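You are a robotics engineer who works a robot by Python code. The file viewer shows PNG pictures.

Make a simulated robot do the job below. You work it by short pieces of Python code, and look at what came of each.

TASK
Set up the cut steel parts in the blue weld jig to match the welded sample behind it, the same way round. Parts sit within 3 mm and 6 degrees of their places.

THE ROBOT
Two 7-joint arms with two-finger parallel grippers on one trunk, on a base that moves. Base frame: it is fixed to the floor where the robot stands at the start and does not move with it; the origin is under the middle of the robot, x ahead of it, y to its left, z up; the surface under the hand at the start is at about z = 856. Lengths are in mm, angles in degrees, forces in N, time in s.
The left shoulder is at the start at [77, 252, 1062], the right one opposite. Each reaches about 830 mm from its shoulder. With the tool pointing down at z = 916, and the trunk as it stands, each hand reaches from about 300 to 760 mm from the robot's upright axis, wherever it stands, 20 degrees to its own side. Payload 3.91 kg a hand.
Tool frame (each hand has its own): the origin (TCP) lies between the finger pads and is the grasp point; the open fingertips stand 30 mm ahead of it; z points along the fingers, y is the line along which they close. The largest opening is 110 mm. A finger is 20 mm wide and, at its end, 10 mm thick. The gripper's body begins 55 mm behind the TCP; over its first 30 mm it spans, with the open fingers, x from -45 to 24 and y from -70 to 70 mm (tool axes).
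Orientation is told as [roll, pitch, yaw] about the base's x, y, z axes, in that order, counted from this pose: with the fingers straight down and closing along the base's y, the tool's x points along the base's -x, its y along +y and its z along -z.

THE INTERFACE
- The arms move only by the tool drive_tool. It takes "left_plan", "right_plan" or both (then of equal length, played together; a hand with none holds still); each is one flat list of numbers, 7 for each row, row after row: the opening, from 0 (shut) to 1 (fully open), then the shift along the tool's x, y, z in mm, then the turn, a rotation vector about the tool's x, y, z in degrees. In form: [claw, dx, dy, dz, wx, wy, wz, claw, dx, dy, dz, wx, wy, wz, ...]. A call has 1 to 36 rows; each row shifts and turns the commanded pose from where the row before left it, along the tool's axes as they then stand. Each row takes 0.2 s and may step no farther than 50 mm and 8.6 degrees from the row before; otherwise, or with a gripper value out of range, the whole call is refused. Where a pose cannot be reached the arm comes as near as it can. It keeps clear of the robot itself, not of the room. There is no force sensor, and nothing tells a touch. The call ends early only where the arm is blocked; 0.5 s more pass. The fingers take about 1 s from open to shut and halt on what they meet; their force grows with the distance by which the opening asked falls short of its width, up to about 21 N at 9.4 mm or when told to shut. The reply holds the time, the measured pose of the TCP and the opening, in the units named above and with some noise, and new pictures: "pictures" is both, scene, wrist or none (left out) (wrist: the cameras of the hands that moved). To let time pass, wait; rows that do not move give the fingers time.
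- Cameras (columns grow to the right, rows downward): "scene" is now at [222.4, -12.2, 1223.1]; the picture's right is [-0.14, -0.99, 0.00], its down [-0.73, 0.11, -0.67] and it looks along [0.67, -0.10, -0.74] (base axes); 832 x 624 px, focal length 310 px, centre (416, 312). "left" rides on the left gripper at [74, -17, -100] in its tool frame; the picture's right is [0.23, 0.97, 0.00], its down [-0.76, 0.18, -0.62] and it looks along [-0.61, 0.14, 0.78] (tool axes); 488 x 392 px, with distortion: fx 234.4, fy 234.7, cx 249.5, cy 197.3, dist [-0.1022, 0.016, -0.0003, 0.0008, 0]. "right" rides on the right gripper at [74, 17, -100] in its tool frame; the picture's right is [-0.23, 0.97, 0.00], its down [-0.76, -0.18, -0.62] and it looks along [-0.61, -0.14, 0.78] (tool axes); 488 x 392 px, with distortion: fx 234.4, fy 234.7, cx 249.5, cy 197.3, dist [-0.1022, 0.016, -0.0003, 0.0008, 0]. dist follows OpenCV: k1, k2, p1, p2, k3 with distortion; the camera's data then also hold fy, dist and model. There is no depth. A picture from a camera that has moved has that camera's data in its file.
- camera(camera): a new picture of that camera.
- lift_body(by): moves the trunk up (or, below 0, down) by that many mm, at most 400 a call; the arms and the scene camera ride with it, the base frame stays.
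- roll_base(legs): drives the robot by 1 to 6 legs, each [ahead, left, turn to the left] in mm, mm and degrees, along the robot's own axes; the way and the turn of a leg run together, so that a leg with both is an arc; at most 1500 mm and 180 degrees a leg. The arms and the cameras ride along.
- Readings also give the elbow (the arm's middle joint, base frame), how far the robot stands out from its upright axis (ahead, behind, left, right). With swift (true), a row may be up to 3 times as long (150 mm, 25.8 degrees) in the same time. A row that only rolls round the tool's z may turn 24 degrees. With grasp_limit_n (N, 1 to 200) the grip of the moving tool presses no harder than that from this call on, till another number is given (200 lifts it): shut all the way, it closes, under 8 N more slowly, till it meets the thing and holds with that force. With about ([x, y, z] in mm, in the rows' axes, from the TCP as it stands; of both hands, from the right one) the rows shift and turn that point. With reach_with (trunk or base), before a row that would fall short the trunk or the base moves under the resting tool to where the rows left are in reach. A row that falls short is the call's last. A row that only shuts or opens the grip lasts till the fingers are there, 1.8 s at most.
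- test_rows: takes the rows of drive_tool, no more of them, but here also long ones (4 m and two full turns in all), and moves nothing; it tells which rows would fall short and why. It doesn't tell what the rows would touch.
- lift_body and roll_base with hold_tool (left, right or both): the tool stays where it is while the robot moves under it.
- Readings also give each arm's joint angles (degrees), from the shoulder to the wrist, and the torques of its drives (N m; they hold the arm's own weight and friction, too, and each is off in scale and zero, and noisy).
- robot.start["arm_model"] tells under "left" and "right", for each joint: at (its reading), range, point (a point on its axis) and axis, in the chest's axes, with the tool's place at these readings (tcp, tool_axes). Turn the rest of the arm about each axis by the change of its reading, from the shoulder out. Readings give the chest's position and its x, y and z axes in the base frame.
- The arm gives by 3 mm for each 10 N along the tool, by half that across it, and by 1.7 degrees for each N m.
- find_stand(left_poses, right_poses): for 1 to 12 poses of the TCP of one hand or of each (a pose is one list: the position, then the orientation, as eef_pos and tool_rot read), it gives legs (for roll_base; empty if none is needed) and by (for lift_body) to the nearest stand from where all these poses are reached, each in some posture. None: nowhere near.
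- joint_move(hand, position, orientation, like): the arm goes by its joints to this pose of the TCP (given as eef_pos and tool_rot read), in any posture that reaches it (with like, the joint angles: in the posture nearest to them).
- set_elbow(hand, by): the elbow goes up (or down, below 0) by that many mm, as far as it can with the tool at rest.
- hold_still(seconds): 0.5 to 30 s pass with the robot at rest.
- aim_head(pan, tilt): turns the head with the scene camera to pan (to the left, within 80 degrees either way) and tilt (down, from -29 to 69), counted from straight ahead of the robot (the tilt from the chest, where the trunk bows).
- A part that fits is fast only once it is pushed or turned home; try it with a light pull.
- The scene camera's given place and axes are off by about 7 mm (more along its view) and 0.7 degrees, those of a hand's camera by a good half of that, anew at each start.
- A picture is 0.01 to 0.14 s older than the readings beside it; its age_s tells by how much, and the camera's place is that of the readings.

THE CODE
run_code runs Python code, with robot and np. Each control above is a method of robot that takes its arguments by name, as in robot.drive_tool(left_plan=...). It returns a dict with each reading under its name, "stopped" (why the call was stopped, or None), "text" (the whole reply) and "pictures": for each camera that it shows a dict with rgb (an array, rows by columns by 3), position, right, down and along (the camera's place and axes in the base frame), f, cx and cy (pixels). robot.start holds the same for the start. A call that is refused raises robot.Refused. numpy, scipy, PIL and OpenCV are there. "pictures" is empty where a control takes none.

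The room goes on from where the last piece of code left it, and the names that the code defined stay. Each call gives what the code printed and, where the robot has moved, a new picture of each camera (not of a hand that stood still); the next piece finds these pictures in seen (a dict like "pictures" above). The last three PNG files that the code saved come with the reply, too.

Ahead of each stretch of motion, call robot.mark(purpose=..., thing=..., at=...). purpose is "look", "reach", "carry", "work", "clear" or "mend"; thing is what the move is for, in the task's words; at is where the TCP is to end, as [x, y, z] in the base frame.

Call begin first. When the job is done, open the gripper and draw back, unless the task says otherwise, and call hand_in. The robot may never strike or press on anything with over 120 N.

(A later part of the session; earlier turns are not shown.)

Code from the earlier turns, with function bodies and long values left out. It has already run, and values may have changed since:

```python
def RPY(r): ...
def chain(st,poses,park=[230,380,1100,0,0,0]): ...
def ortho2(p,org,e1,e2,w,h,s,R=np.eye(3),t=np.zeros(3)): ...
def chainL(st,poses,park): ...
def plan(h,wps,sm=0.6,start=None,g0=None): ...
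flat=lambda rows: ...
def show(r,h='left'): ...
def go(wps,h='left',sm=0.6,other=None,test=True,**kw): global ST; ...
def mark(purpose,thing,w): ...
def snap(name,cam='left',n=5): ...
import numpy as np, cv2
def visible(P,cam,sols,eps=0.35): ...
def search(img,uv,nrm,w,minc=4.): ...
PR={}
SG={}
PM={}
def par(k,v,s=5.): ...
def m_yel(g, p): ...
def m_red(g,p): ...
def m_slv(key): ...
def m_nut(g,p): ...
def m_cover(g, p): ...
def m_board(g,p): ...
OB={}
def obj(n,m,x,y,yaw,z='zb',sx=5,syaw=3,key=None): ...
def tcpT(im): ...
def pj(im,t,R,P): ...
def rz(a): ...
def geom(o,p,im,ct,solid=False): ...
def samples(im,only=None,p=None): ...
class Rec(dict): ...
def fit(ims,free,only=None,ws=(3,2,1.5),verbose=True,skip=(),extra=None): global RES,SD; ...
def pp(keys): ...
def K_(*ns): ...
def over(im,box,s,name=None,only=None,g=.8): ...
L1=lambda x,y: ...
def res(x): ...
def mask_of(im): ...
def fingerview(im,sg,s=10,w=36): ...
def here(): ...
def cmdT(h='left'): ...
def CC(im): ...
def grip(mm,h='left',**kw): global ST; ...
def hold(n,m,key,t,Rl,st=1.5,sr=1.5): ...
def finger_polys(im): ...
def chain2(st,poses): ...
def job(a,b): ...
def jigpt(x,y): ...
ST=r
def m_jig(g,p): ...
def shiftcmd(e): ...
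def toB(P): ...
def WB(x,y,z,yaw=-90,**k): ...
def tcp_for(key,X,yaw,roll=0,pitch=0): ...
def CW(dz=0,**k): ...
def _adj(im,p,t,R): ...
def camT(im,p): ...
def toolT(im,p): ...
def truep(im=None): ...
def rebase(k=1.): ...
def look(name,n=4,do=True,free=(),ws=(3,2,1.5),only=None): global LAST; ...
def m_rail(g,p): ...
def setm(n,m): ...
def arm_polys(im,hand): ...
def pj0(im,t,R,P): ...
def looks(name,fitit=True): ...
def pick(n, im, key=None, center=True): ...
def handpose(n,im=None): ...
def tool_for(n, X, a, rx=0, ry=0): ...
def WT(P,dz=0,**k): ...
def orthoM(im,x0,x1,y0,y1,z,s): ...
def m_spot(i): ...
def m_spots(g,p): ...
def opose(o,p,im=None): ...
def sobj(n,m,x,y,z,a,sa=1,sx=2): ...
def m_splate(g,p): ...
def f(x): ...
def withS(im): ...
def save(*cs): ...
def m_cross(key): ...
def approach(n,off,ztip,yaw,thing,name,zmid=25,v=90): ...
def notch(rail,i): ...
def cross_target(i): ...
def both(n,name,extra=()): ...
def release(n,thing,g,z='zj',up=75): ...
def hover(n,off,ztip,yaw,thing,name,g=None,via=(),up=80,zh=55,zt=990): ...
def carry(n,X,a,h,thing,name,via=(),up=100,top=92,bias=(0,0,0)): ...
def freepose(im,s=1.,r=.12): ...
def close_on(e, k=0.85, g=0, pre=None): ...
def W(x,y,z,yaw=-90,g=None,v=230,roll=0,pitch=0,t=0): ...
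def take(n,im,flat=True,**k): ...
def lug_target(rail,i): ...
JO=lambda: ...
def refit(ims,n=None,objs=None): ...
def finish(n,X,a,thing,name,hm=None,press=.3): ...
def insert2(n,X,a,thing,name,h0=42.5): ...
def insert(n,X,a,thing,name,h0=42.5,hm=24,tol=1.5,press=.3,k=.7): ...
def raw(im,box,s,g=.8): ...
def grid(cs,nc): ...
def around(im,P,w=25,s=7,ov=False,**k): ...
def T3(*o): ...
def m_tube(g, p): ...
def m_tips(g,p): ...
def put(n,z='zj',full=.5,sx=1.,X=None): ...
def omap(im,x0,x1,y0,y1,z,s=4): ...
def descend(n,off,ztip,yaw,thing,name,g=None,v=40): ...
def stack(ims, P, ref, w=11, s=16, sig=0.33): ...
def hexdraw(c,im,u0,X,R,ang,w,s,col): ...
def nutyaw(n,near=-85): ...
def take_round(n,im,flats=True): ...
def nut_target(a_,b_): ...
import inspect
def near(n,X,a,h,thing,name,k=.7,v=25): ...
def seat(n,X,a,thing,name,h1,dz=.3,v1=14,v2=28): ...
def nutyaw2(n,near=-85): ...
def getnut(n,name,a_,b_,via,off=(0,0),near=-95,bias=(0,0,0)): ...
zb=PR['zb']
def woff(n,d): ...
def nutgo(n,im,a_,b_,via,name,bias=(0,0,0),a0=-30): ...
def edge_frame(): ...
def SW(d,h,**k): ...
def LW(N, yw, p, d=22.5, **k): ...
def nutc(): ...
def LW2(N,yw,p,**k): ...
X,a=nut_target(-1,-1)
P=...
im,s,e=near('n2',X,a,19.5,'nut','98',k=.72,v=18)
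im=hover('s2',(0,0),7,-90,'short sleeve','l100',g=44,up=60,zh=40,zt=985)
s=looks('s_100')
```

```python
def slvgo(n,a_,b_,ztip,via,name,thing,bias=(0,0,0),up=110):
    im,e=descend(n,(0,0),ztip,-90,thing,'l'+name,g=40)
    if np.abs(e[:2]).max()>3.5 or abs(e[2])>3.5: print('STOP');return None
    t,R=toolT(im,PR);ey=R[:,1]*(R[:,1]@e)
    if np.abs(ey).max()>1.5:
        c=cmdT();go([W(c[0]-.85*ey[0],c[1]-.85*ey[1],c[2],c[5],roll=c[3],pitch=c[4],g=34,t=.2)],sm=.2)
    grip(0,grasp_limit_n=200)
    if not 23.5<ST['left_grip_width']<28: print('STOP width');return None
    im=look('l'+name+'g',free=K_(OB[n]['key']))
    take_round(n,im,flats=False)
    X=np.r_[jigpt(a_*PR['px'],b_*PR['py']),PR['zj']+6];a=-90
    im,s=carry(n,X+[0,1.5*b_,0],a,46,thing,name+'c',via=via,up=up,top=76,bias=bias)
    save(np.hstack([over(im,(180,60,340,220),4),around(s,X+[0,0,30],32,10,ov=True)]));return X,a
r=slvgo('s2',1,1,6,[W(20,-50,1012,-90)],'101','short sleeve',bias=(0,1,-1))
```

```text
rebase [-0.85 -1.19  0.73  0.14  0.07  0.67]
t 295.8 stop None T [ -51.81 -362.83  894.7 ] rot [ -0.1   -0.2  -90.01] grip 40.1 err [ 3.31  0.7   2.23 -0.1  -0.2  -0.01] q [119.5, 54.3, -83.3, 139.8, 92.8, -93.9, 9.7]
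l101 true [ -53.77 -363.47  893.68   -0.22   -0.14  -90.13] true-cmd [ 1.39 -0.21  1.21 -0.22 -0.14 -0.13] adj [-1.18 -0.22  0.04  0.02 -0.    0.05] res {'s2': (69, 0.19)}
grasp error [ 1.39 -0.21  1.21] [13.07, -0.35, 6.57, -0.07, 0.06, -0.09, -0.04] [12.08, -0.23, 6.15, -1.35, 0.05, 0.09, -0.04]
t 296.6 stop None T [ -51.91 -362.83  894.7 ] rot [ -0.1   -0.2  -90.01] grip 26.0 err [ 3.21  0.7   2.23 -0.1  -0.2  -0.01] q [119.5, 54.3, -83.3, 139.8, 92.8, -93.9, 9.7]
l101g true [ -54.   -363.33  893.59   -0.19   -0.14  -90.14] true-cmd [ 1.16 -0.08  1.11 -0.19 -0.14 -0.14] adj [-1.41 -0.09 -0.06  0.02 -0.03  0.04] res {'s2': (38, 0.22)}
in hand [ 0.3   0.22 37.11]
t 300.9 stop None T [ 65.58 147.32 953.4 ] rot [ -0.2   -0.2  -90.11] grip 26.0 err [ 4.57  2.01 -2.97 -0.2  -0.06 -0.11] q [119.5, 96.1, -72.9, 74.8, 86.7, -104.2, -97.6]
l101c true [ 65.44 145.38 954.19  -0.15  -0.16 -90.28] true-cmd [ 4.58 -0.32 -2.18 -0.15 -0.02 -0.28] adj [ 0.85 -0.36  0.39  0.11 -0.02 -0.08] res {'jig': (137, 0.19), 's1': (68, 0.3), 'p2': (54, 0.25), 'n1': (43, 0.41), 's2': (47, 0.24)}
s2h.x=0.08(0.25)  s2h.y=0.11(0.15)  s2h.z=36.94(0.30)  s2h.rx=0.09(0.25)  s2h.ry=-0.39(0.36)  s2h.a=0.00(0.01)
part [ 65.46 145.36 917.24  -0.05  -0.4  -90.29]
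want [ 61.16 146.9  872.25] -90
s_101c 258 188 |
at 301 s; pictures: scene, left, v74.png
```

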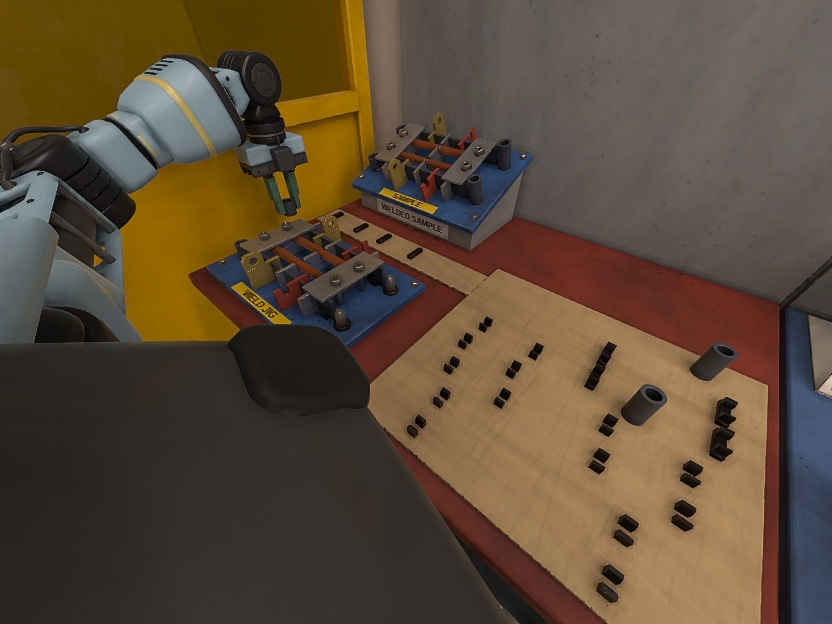

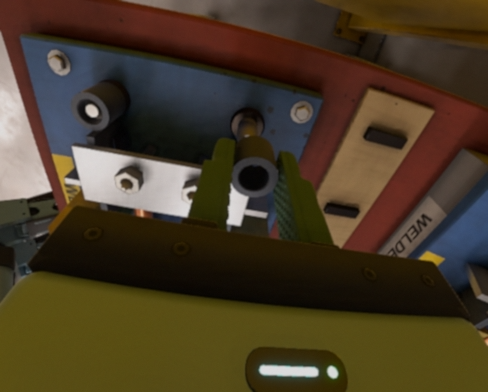

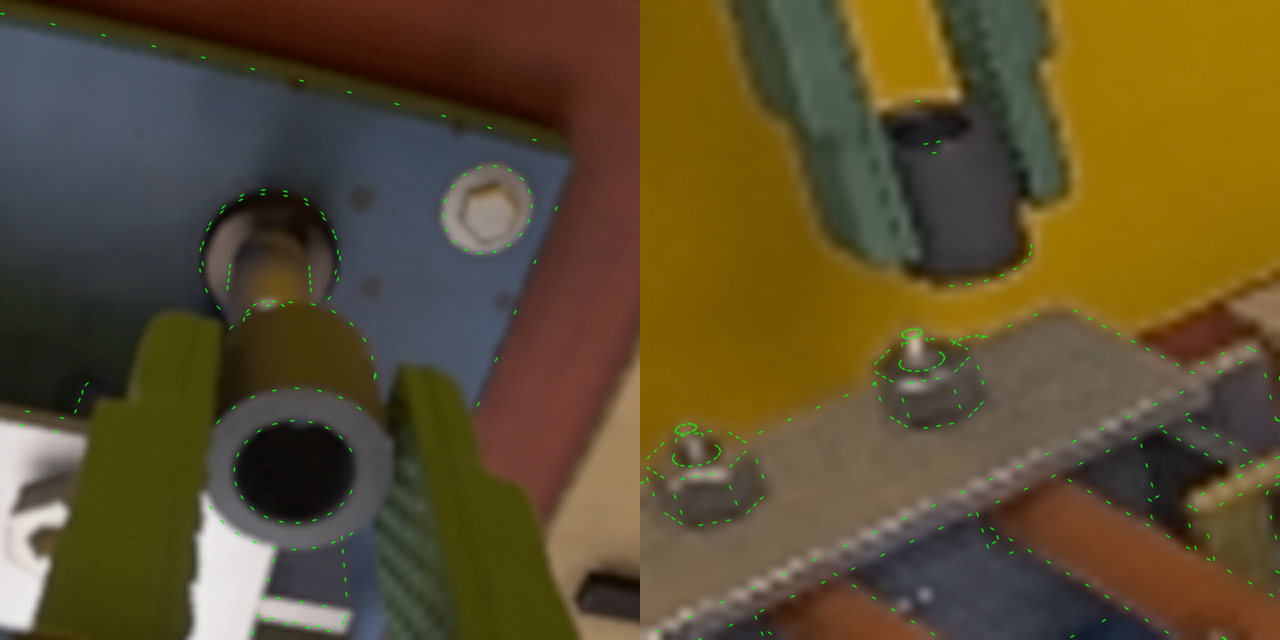

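```python
X,a=r
def slvin(n,X,a,b_,thing,name,k=.72):
    Xo=X+[0,1.3*b_,0];e0=handpose(n)[:3]-Xo;rebase();P=tool_for(n,Xo+[(1-k)*e0[0],(1-k)*e0[1],0],a);mark('carry',thing,WT(tool_for(n,X,a)))
    go([WT(P,39.5,v=16),WT(P,30,v=25)],sm=.4)
    im,s=both(n,name+'a');H=handpose(n);e=H[:3]-X-[0,0,30];print('mid error',e,H[3:5],ST['left_joint torques'])
    if abs(e[0])>2.2 or not -1.2<e[1]*b_<3 or abs(e[2])>3.5 or np.abs(H[3:5]).max()>1.5: print('STOP');return im,s,False
    rebase();P=tool_for(n,X+[.3*e[0],.3*e[1],0],a)
    go([WT(P,23,v=18),WT(P,-.2,v=32)],sm=.4)
    im,s=both(n,name+'b');H=handpose(n);e=H[:3]-X;print('end error',e,H[3:5],ST['left_joint torques'])
    return im,s,bool(abs(e[2])<1.6 and np.abs(H[3:5]).max()<1.5)
im,s,ok=slvin('s2',X,a,1,'short sleeve','102');print(ok)
save(np.hstack([over(im,(180,60,340,220),4),around(s,X+[0,0,30],32,10,ov=True)]))
```

```text
rebase [ 4.58 -0.33 -2.18 -0.15 -0.01 -0.29]
t 302.4 stop None T [ 63.03 146.83 938.1 ] rot [ -0.1   -0.3  -90.11] grip 26.0 err [ 0.66  0.8  -1.1  -0.01 -0.54 -0.11] q [118.0, 97.4, -74.8, 76.0, 88.1, -100.9, -97.4]
l102a true [ 62.33 146.4  937.83  -0.15  -0.13 -90.22] true-cmd [ 0.02  0.31 -1.37 -0.06 -0.37 -0.22] adj [-0.52  0.07  0.68  0.1  -0.02  0.04] res {'jig': (120, 0.21), 's1': (69, 0.28), 'p2': (38, 0.33), 'n1': (38, 0.34), 's2': (47, 0.23)}
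s2h.x=0.15(0.29)  s2h.y=0.13(0.15)  s2h.z=36.86(0.34)  s2h.rx=0.10(0.25)  s2h.ry=-0.34(0.39)  s2h.a=0.00(0.01)
part [ 62.35 146.47 900.96  -0.06  -0.32 -90.22]
mid error [ 1.2   1.06 -1.29] [-0.06 -0.32] [5.26, 1.98, 7.82, 0.8, 0.04, 0.1, -0.03]
rebase [ 0.02  0.31 -1.37 -0.06 -0.37 -0.22]
t 304.3 stop None T [ 62.4  146.48 909.7 ] rot [  0.1    0.1  -89.71] grip 26.0 err [ 0.86  1.11  0.78  0.2  -0.09  0.29] q [115.4, 98.5, -78.0, 77.7, 89.7, -95.3, -96.3]
l102b true [ 61.47 145.24 909.86   0.04   0.28 -89.86] true-cmd [ 0.02 -0.21  0.94  0.14  0.09  0.14] adj [ 0.99  0.08 -0.34  0.07 -0.14  0.02] res {'jig': (98, 0.25), 's1': (69, 0.39), 'p2': (38, 0.28), 's2': (48, 0.21)}
s2h.x=0.28(0.30)  s2h.y=0.07(0.16)  s2h.z=36.66(0.36)  s2h.rx=0.09(0.26)  s2h.ry=-0.42(0.38)  s2h.a=0.00(0.01)
part [ 61.56 145.7  873.2    0.13   0.01 -89.86]
end error [0.4  0.3  0.94] [0.13 0.01] [4.89, 2.45, 7.24, 0.36, 0.23, 0.04, -0.01]
True
s_102b 258 188 |
at 304 s; pictures: scene, left, v75.png
```

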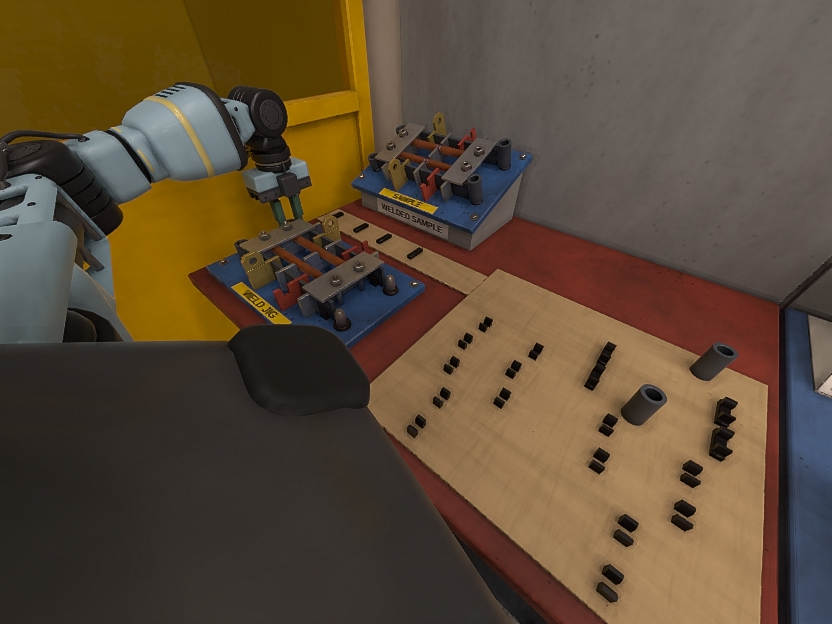

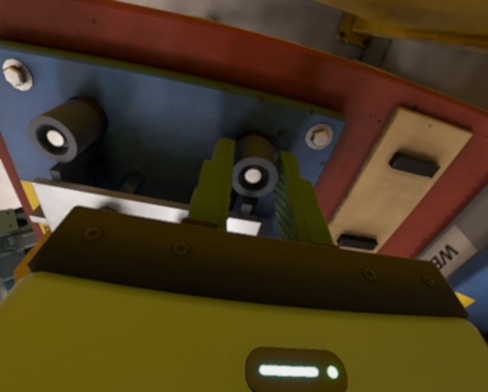

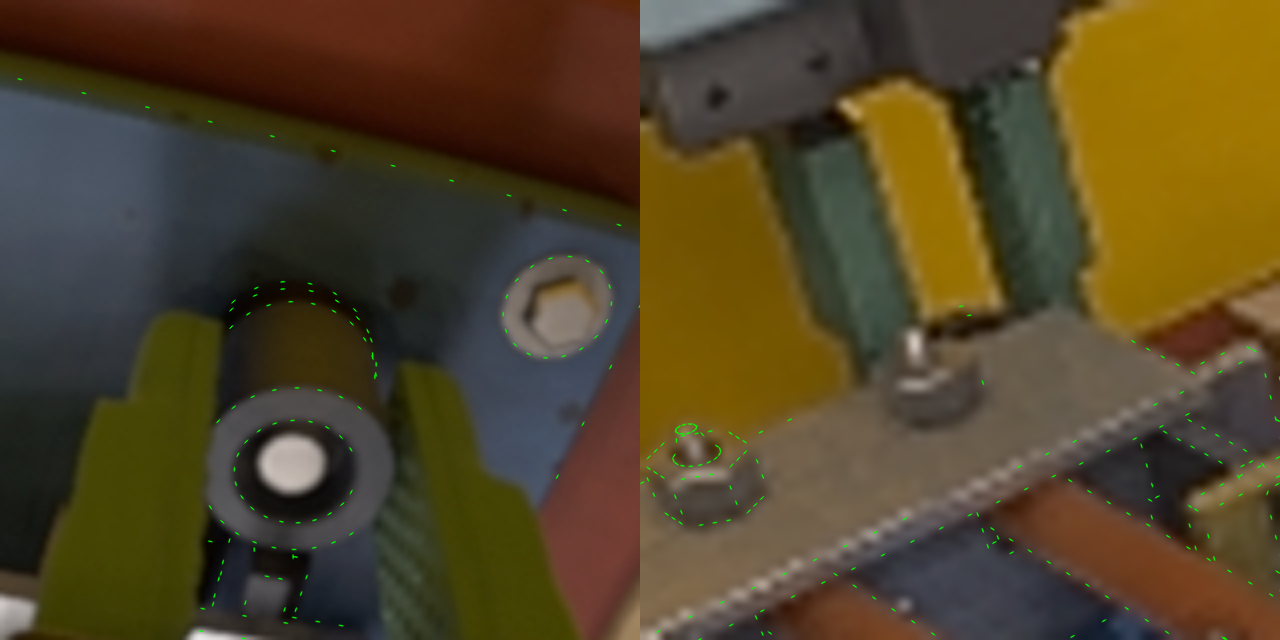

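```python
release('s2','short sleeve',42,up=95)
im=hover('s3',(0,0),22,-90,'tall sleeve','l103',g=44,up=95,zh=45,zt=1000,via=[W(68,-20,1012,-90)])
s=looks('s_103')
save(np.hstack([over(im,(170,40,350,220),4),around(s,X+[0,0,30],40,9,ov=True)]))
```

```text
t 304.8 stop None T [ 62.37 146.08 909.4 ] rot [  0.1    0.1  -89.71] grip 42.0 err [ 0.86  0.71  0.48  0.2  -0.09  0.29] q [115.4, 98.5, -78.0, 77.8, 89.7, -95.3, -96.1]
t 309.7 stop None T [  94.05 -534.07  953.6 ] rot [  0.3    0.3  -89.81] grip 43.0 err [3.89 1.53 0.13 0.3  0.3  0.19] q [129.2, 21.1, -85.2, 89.6, 96.2, -97.5, -6.3]
l103 true [  92.59 -534.84  955.06    0.12    0.31  -89.81] true-cmd [2.55 0.43 1.58 0.12 0.31 0.19] adj [-2.15  0.62  1.4  -0.    0.09 -0.01] res {'board': (32, 0.08), 's3': (73, 0.12), 's4': (63, 0.12)}
s3.x=89.53(0.27)  s3.y=-535.07(0.19)  s3.a=-0.01(3.00)
s_103 250 180 |
at 310 s; pictures: scene, left, v76.png
```

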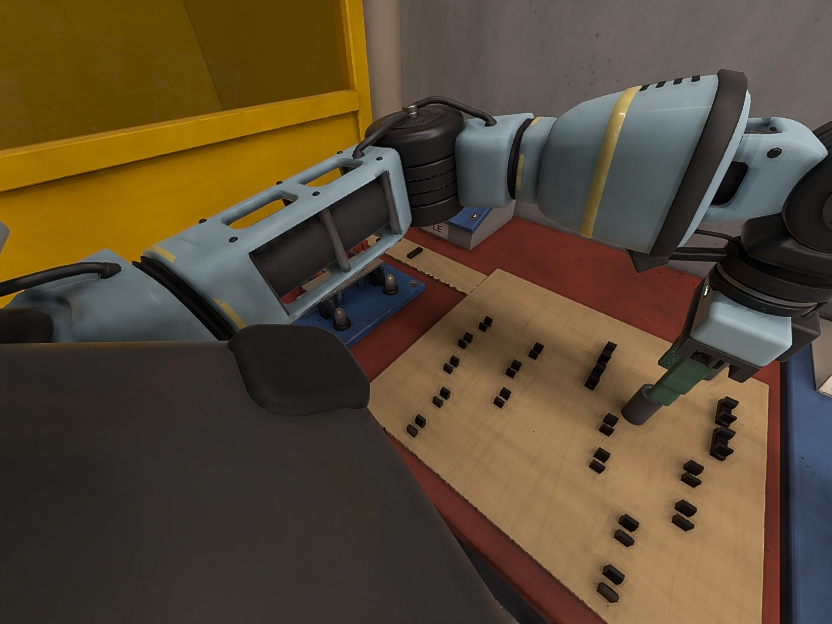

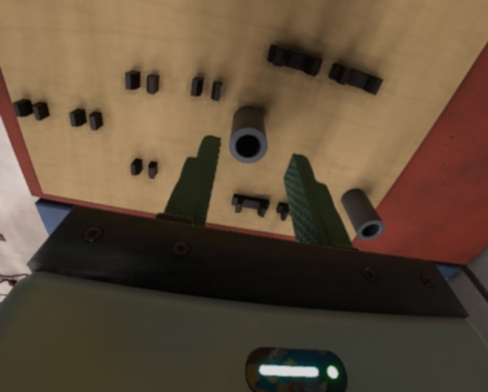

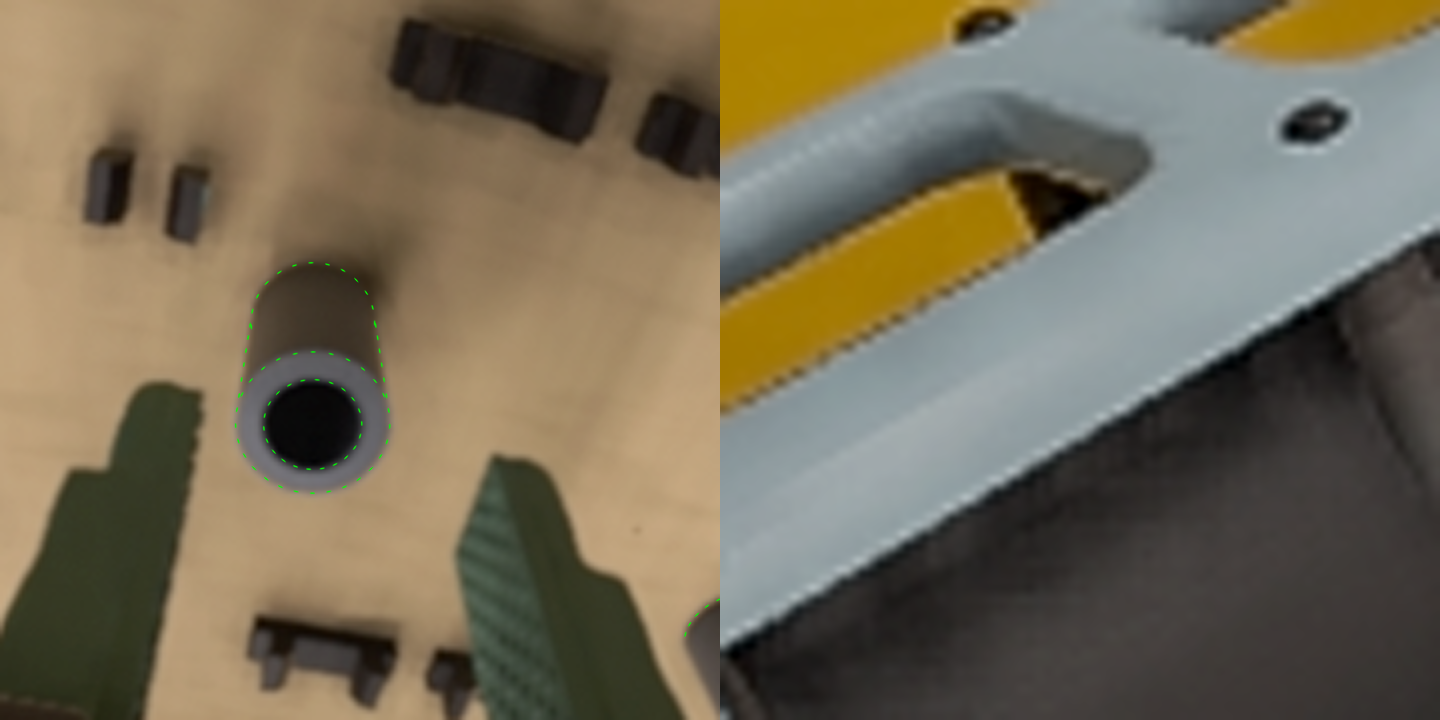

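```python
r=slvgo('s3',-1,-1,20,[],'104','tall sleeve',bias=(0,0,-1),up=75)
```

```text
rebase [2.55 0.43 1.58 0.12 0.31 0.19]
t 311.7 stop None T [  88.14 -535.08  903.3 ] rot [ -0.2   -0.1  -89.71] grip 40.3 err [-1.38 -0.12 -3.17 -0.2  -0.1   0.29] q [125.4, 22.0, -88.3, 92.4, 93.0, -92.8, -5.0]
l104 true [  87.99 -534.68  904.3    -0.1     0.02  -89.76] true-cmd [-1.54  0.39 -2.17 -0.1   0.02  0.24] adj [-0.39  0.2   1.33 -0.01  0.11  0.11] res {'s3': (68, 0.16)}
grasp error [-1.54  0.39 -2.17] [20.15, 0.0, 8.43, -0.62, 0.02, 0.05, -0.02] [19.42, 0.5, 8.61, -0.83, 0.04, 0.03, -0.03]
t 312.5 stop None T [  91.53 -534.16  902.6 ] rot [ -0.2   -0.1  -89.81] grip 34.2 err [ 0.62  0.96 -3.87 -0.2  -0.1   0.19] q [125.4, 21.9, -88.2, 92.0, 92.9, -92.8, -5.3]
t 313.1 stop None T [  91.53 -534.16  902.6 ] rot [ -0.2   -0.1  -89.81] grip 26.4 err [ 0.62  0.96 -3.87 -0.2  -0.1   0.19] q [125.4, 21.9, -88.2, 92.0, 92.9, -92.8, -5.3]
l104g true [  89.68 -535.08  903.79   -0.18    0.03  -89.85] true-cmd [-1.15 -0.02 -2.69 -0.18  0.03  0.15] adj [-1.52  0.15 -0.   -0.05  0.16  0.03] res {'s3': (45, 0.19)}
in hand [ 0.05  0.33 47.31]
t 316.7 stop None T [ -49.84 -146.24  962.5 ] rot [ -0.1   -0.3  -89.91] grip 26.4 err [-1.28 -0.1  -4.07 -0.1  -0.33  0.09] q [128.6, 98.2, -74.6, 137.8, 105.9, -104.9, -34.0]
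l104c true [ -49.73 -147.1   963.16   -0.04   -0.2   -89.98] true-cmd [-1.18 -0.86 -3.41 -0.04 -0.23  0.02] adj [ 0.29  0.4   0.61 -0.08  0.01 -0.07] res {'jig': (150, 0.21), 'spots': (53, 0.17), 'railA': (29, 0.39), 'p1': (87, 0.29), 'n3': (40, 0.28), 'n2': (41, 0.48), 's3': (44, 0.23)}
s3h.x=-0.06(0.28)  s3h.y=0.29(0.17)  s3h.z=46.95(0.28)  s3h.rx=0.14(0.19)  s3h.ry=-0.31(0.28)  s3h.a=0.00(0.01)
part [ -49.47 -147.33  916.19    0.11   -0.54  -89.98]
want [ -48.25 -146.17  872.25] -90
s_104c 305 275 |
at 317 s; pictures: scene, left, v77.png
```

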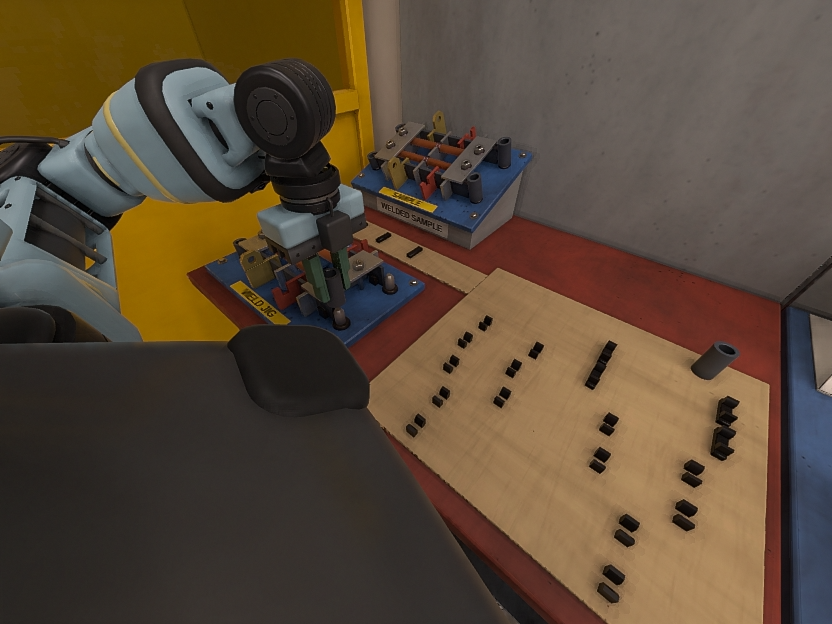

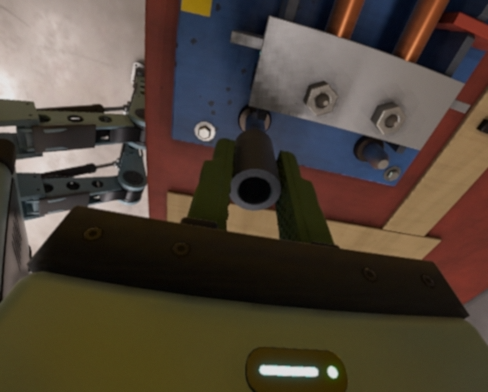

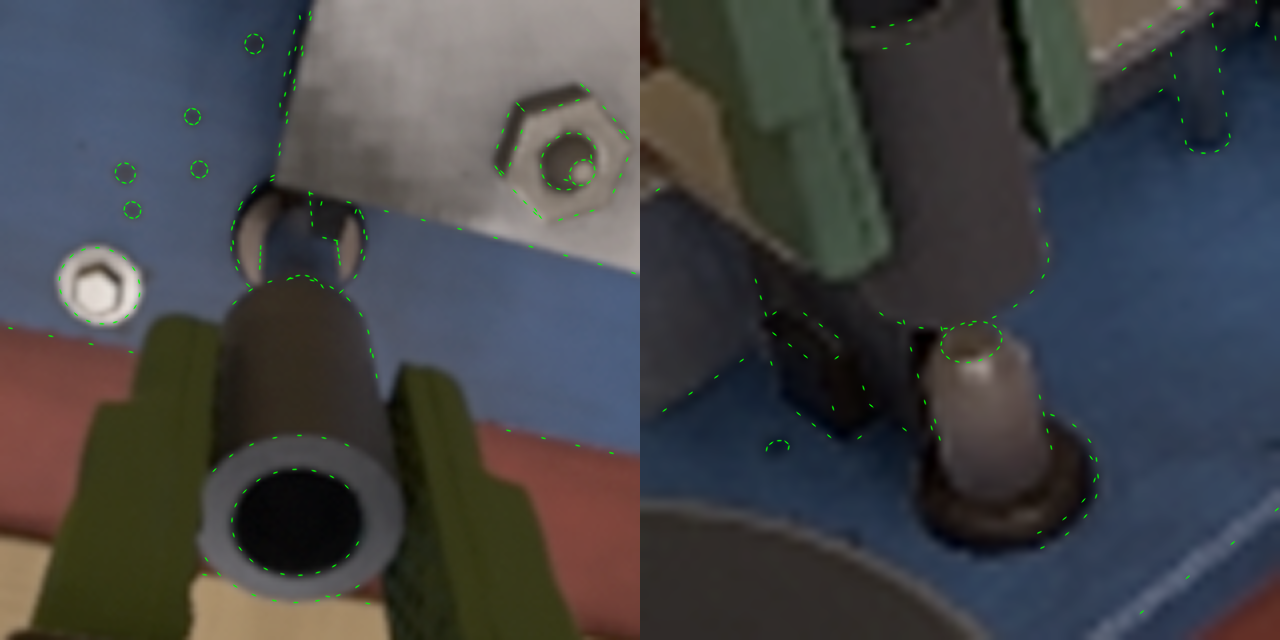

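```python
X,a=r
im,s,ok=slvin('s3',X,a,-1,'tall sleeve','105');print(ok)
save(np.hstack([over(im,(180,60,340,220),4),around(s,X+[0,0,20],32,10,ov=True)]))
```

```text
rebase [-1.18 -0.87 -3.43 -0.03 -0.23  0.02]
t 318.2 stop None T [ -48.3  -145.86  948.3 ] rot [ -0.4    0.3  -89.91] grip 26.4 err [ 0.4   0.75 -0.9  -0.26 -0.04  0.09] q [126.9, 98.8, -76.0, 138.3, 103.7, -103.0, -34.6]
l105a true [ -49.22 -146.14  949.71   -0.29    0.07  -90.04] true-cmd [-0.46  0.43  0.5  -0.15 -0.26 -0.04] adj [ 0.93 -0.14  0.62 -0.18 -0.03 -0.06] res {'jig': (134, 0.22), 'spots': (52, 0.22), 'p1': (87, 0.28), 'n3': (40, 0.35), 'n2': (39, 0.42), 's3': (44, 0.24)}
s3h.x=-0.03(0.28)  s3h.y=0.24(0.17)  s3h.z=46.59(0.28)  s3h.rx=0.19(0.20)  s3h.ry=-0.48(0.28)  s3h.a=0.00(0.01)
part [ -49.22 -146.11  903.1    -0.09   -0.43  -90.04]
mid error [-0.97 -1.44  0.84] [-0.09 -0.43] [4.27, -2.19, 6.3, -1.72, -0.08, 0.06, 0.04]
rebase [-0.46  0.43  0.49 -0.14 -0.26 -0.04]
t 320.0 stop None T [ -46.91 -144.78  918.3 ] rot [  0.     0.4  -89.91] grip 26.4 err [ 1.66  0.85 -0.35  0.19 -0.11  0.09] q [123.0, 100.1, -79.3, 139.5, 98.4, -97.9, -35.7]
l105b true [ -47.84 -145.19  919.61   -0.03    0.42  -90.03] true-cmd [ 0.79  0.3   0.96  0.16 -0.09 -0.03] adj [-0.29  0.57  0.46 -0.15 -0.06 -0.22] res {'jig': (99, 0.28), 'spots': (46, 0.26), 'p1': (77, 0.43), 'n3': (39, 0.29), 'n2': (32, 0.35), 's3': (41, 0.21)}
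s3h.x=-0.18(0.36)  s3h.y=0.21(0.19)  s3h.z=46.80(0.30)  s3h.rx=0.15(0.21)  s3h.ry=-0.55(0.35)  s3h.a=0.00(0.01)
part [ -47.65 -145.03  872.8     0.12   -0.16  -90.03]
end error [ 0.6  -0.36  0.54] [ 0.12 -0.16] [2.84, -0.69, 5.79, -1.31, -0.55, 0.82, -0.07]
True
s_105b 307 280 |
at 320 s; pictures: scene, left, v78.png
```

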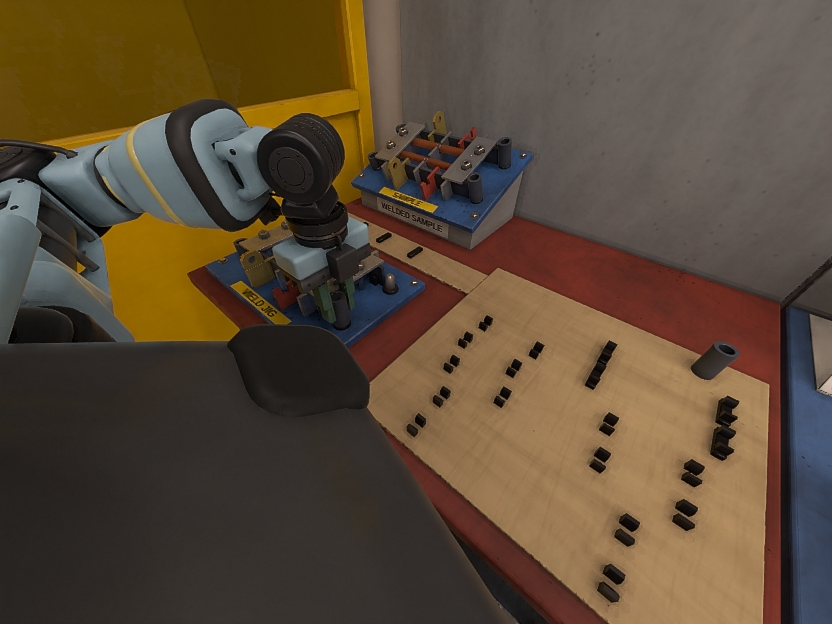

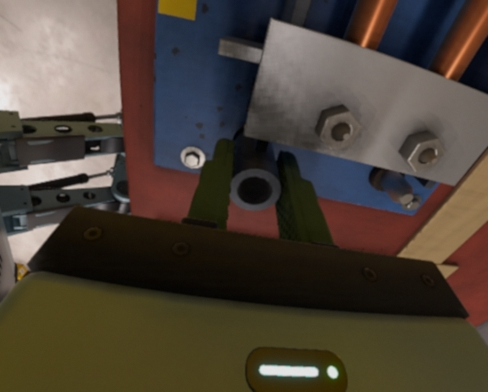

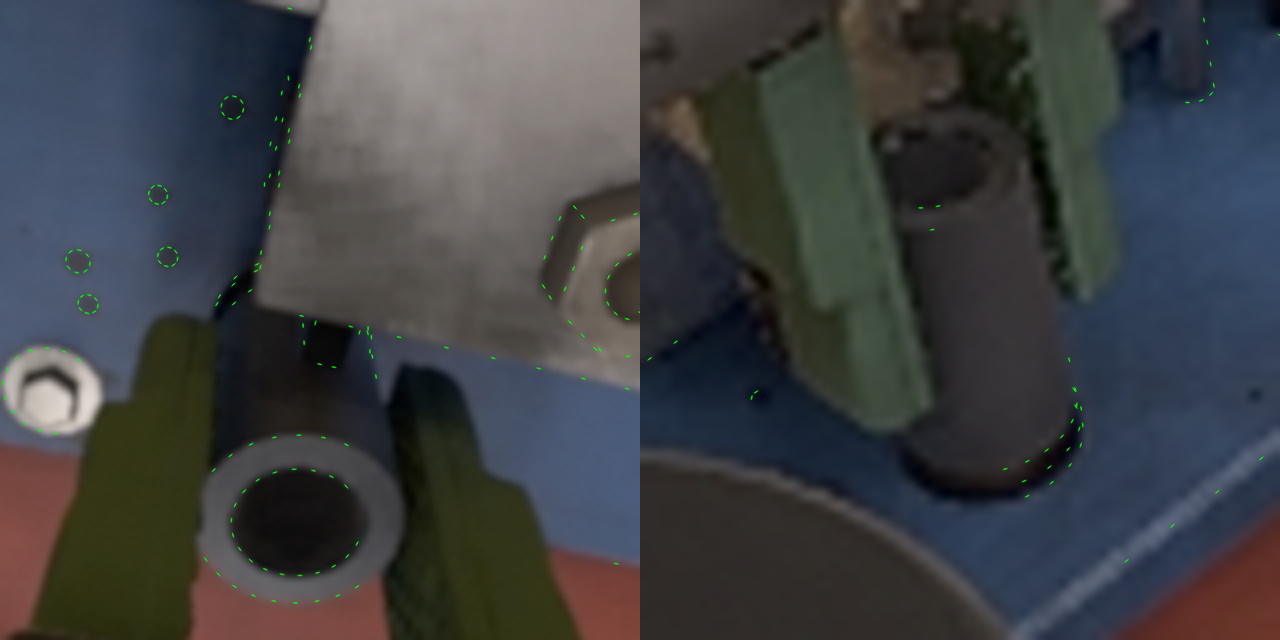

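```python
release('s3','tall sleeve',42,up=72)
im=hover('s4',(0,0),22,-90,'tall sleeve','l106',g=42,up=72,zh=45,zt=985)
s=looks('s_106')
save(np.hstack([over(im,(170,40,350,220),4),omap(im,160,280,-650,-530,zb,s=6)]))
```

```text
t 320.7 stop None T [ -45.4 -144.8  917. ] rot [  0.3    0.8  -89.91] grip 42.0 err [ 3.16  0.95 -1.65  0.49  0.29  0.09] q [122.8, 100.0, -79.5, 139.7, 97.6, -97.6, -35.4]
t 324.8 stop None T [ 224.24 -593.29  950.4 ] rot [  0.2    0.5  -89.71] grip 42.0 err [ 2.75 -1.61 -3.07  0.2   0.5   0.29] q [129.0, -5.5, -85.9, 28.6, 89.7, -97.7, -41.3]
l106 true [ 221.63 -595.18  951.36    0.17    0.44  -89.88] true-cmd [-0.   -3.72 -2.11  0.17  0.44  0.12] adj [-0.3  -0.37  0.48 -0.    0.02 -0.05] res {'board': (30, 0.06), 's4': (73, 0.14)}
s4.x=220.78(0.17)  s4.y=-591.60(0.29)  s4.a=-0.00(3.00)
at 325 s; pictures: scene, left, v79.png
```

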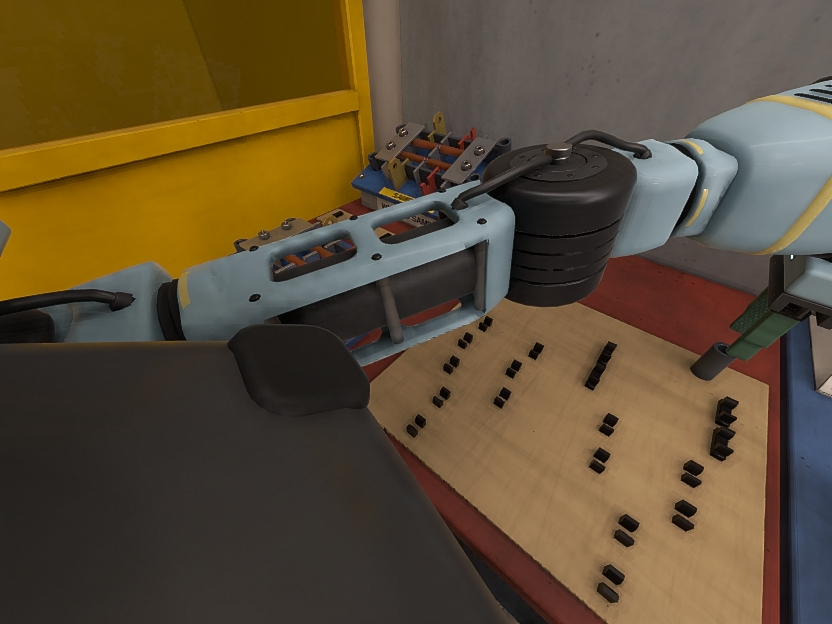

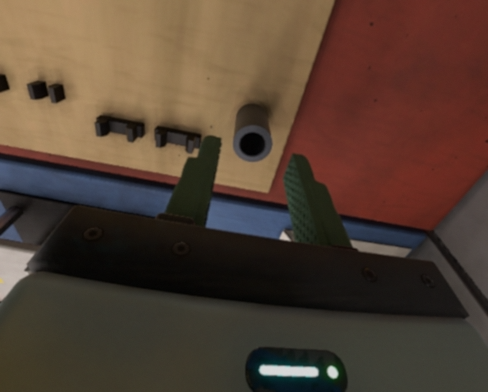

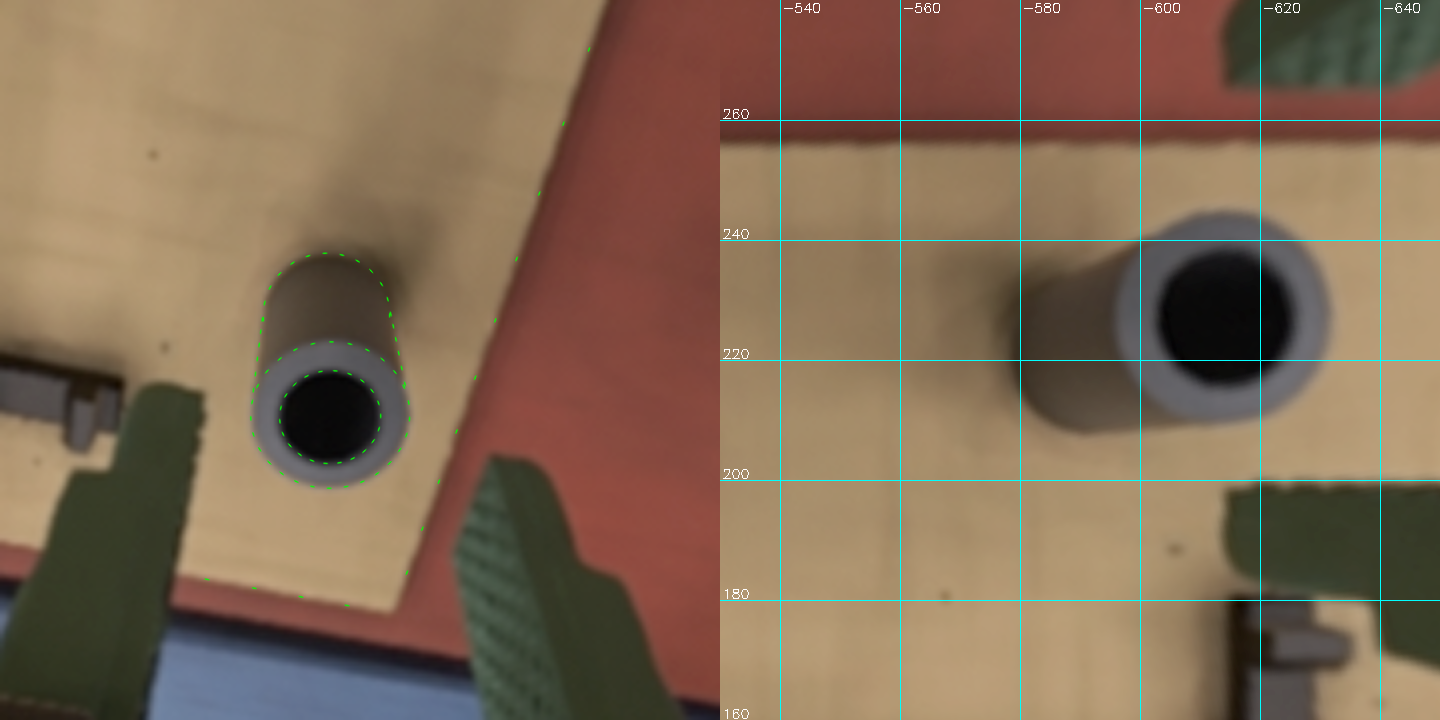

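```python
r=slvgo('s4',1,-1,20,[],'107','tall sleeve',bias=(0,0,-1),up=70)
```

```text
rebase [-0.   -3.72 -2.11  0.17  0.44  0.12]
t 326.4 stop None T [ 220.28 -586.74  907.  ] rot [  0.2   -0.3  -89.91] grip 39.9 err [-0.91  4.8   0.53  0.2  -0.3   0.09] q [125.5, -0.7, -89.0, 37.5, 91.2, -92.7, -37.3]
l107 true [ 220.54 -588.68  907.43    0.13   -0.34  -89.9 ] true-cmd [-0.24  2.92  0.96  0.13 -0.34  0.1 ] adj [-1.29 -0.75  1.48 -0.03  0.06 -0.01] res {'s4': (72, 0.19)}
grasp error [-0.24  2.92  0.96] [22.71, -0.24, 5.53, -0.23, 0.04, -0.03, 0.05] [23.74, 1.23, 4.55, 0.42, -0.06, 0.04, 0.05]
t 327.2 stop None T [ 220.15 -587.03  906.9 ] rot [  0.2   -0.3  -90.01] grip 26.8 err [-1.01  4.5   0.43  0.2  -0.3  -0.01] q [125.4, -0.7, -89.0, 37.5, 91.2, -92.8, -37.3]
l107g true [ 220.54 -589.46  907.04    0.13   -0.33  -89.91] true-cmd [-0.24  2.14  0.57  0.13 -0.33  0.09] adj [-1.28 -1.21  1.19 -0.01  0.01  0.  ] res {'s4': (48, 0.23)}
in hand [-2.14 -0.01 50.59]
t 330.9 stop None T [  65.27 -139.06  969.5 ] rot [  0.2   -0.2  -90.01] grip 26.8 err [ 3.59  4.83 -0.33  0.2   0.13 -0.01] q [128.1, 84.1, -79.0, 115.4, 98.0, -104.6, -43.2]
l107c true [  64.16 -140.65  969.89    0.1    -0.29  -89.92] true-cmd [2.88 2.93 0.06 0.1  0.04 0.08] adj [ 0.21 -0.38  0.62 -0.12  0.07 -0.02] res {'jig': (80, 0.46), 'p1': (60, 0.27), 'n3': (41, 0.47), 'n2': (39, 0.5), 's3': (64, 0.3), 's4': (48, 0.18)}
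s4h.x=-2.38(0.28)  s4h.y=0.11(0.17)  s4h.z=50.53(0.30)  s4h.rx=0.02(0.19)  s4h.ry=-0.24(0.26)  s4h.a=0.00(0.01)
part [  64.36 -143.29  919.36    0.12   -0.2   -89.92]
want [  61.59 -146.01  872.25] -90
s_107c 357 243 |
at 331 s; pictures: scene, left, v80.png
```

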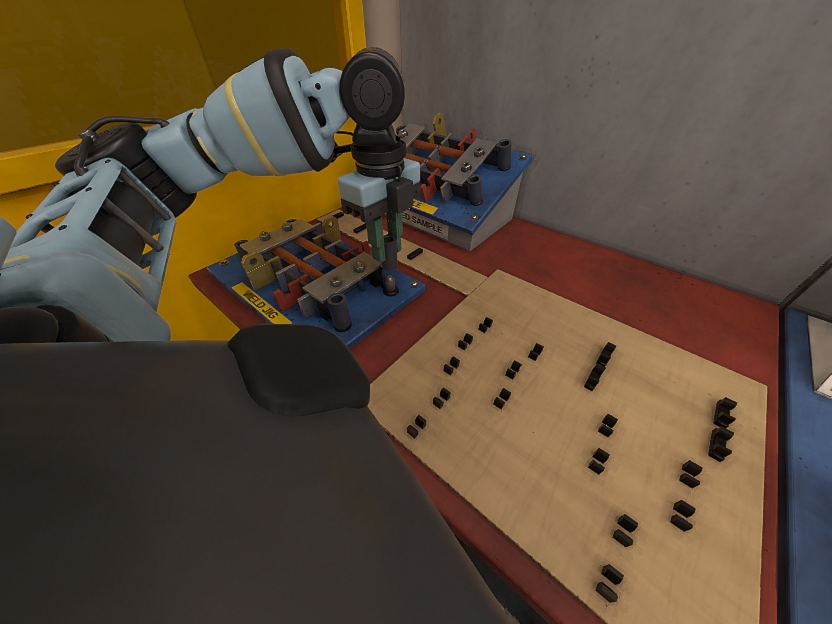

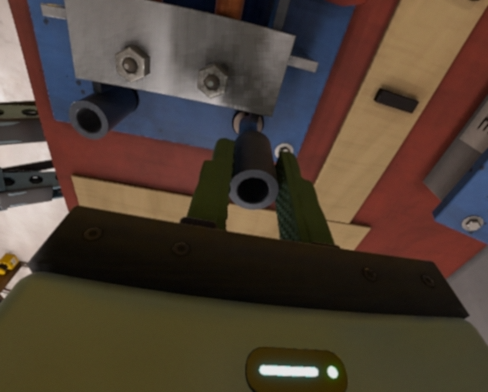

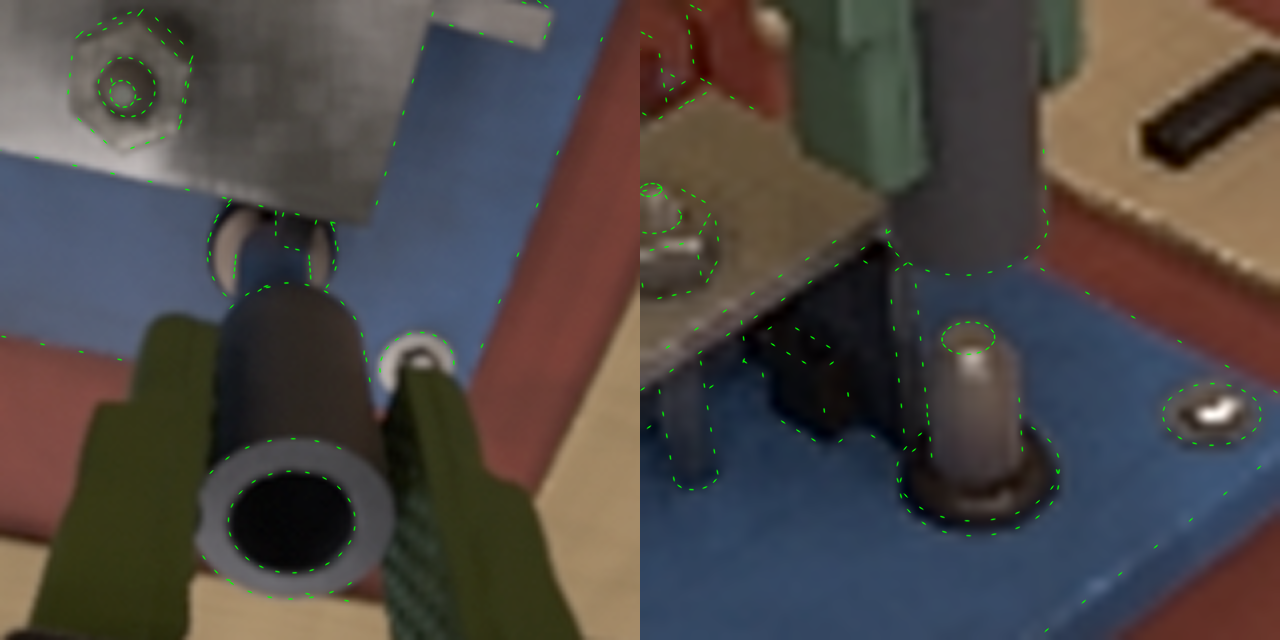

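```python
X,a=r
im,s,ok=slvin('s4',X,a,-1,'tall sleeve','108',k=.82);print(ok)
save(np.hstack([over(im,(180,60,340,220),4),around(s,X+[0,0,20],32,10,ov=True)]))
```

```text
rebase [2.88 2.93 0.06 0.1  0.05 0.08]
t 332.5 stop None T [  61.89 -142.19  951.2 ] rot [  0.2   -0.3  -89.91] grip 26.8 err [-0.16  0.7  -1.58  0.22 -0.21  0.09] q [126.0, 84.9, -79.9, 116.9, 96.8, -101.9, -42.7]
l108a true [  61.49 -143.08  952.08    0.1    -0.38  -89.93] true-cmd [-0.5  -0.18 -0.71  0.12 -0.29  0.07] adj [ 0.27  0.32  0.06 -0.07 -0.05 -0.05] res {'jig': (68, 0.48), 'p1': (53, 0.28), 'n3': (41, 0.51), 'n2': (36, 0.48), 's3': (66, 0.37), 's4': (49, 0.16)}
s4h.x=-2.35(0.27)  s4h.y=0.13(0.16)  s4h.z=50.10(0.30)  s4h.rx=0.08(0.18)  s4h.ry=-0.44(0.26)  s4h.a=0.00(0.01)
part [  61.71 -145.77  901.98    0.18   -0.49  -89.93]
mid error [ 0.13 -1.26 -0.27] [ 0.18 -0.49] [9.22, -0.69, 8.72, -0.25, -0.02, -0.06, -0.01]
rebase [-0.5  -0.18 -0.72  0.12 -0.29  0.07]
t 334.2 stop None T [  62.18 -141.21  922.7 ] rot [ -0.1    0.   -90.51] grip 26.8 err [ 0.5   1.47  0.54 -0.02 -0.11 -0.51] q [122.6, 85.5, -81.5, 117.7, 94.2, -98.0, -43.6]
l108b true [  61.79 -142.72  923.57   -0.19    0.06  -90.43] true-cmd [ 0.23 -0.09  1.41 -0.11 -0.06 -0.43] adj [ 0.53 -0.3  -0.3  -0.11  0.14  0.01] res {'jig': (38, 0.48), 'p1': (51, 0.28), 'n3': (38, 0.92), 'n2': (33, 0.47), 's3': (64, 0.37), 's4': (42, 0.23)}
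s4h.x=-2.43(0.40)  s4h.y=0.14(0.19)  s4h.z=50.16(0.33)  s4h.rx=0.07(0.21)  s4h.ry=-0.55(0.37)  s4h.a=0.00(0.01)
part [  61.73 -145.1   873.39   -0.12   -0.15  -90.43]
end error [ 0.14 -0.59  1.14] [-0.12 -0.15] [7.65, -0.05, 7.32, -0.06, -0.06, 0.29, -0.05]
True
s_108b 358 247 |
at 334 s; pictures: scene, left, v81.png
```

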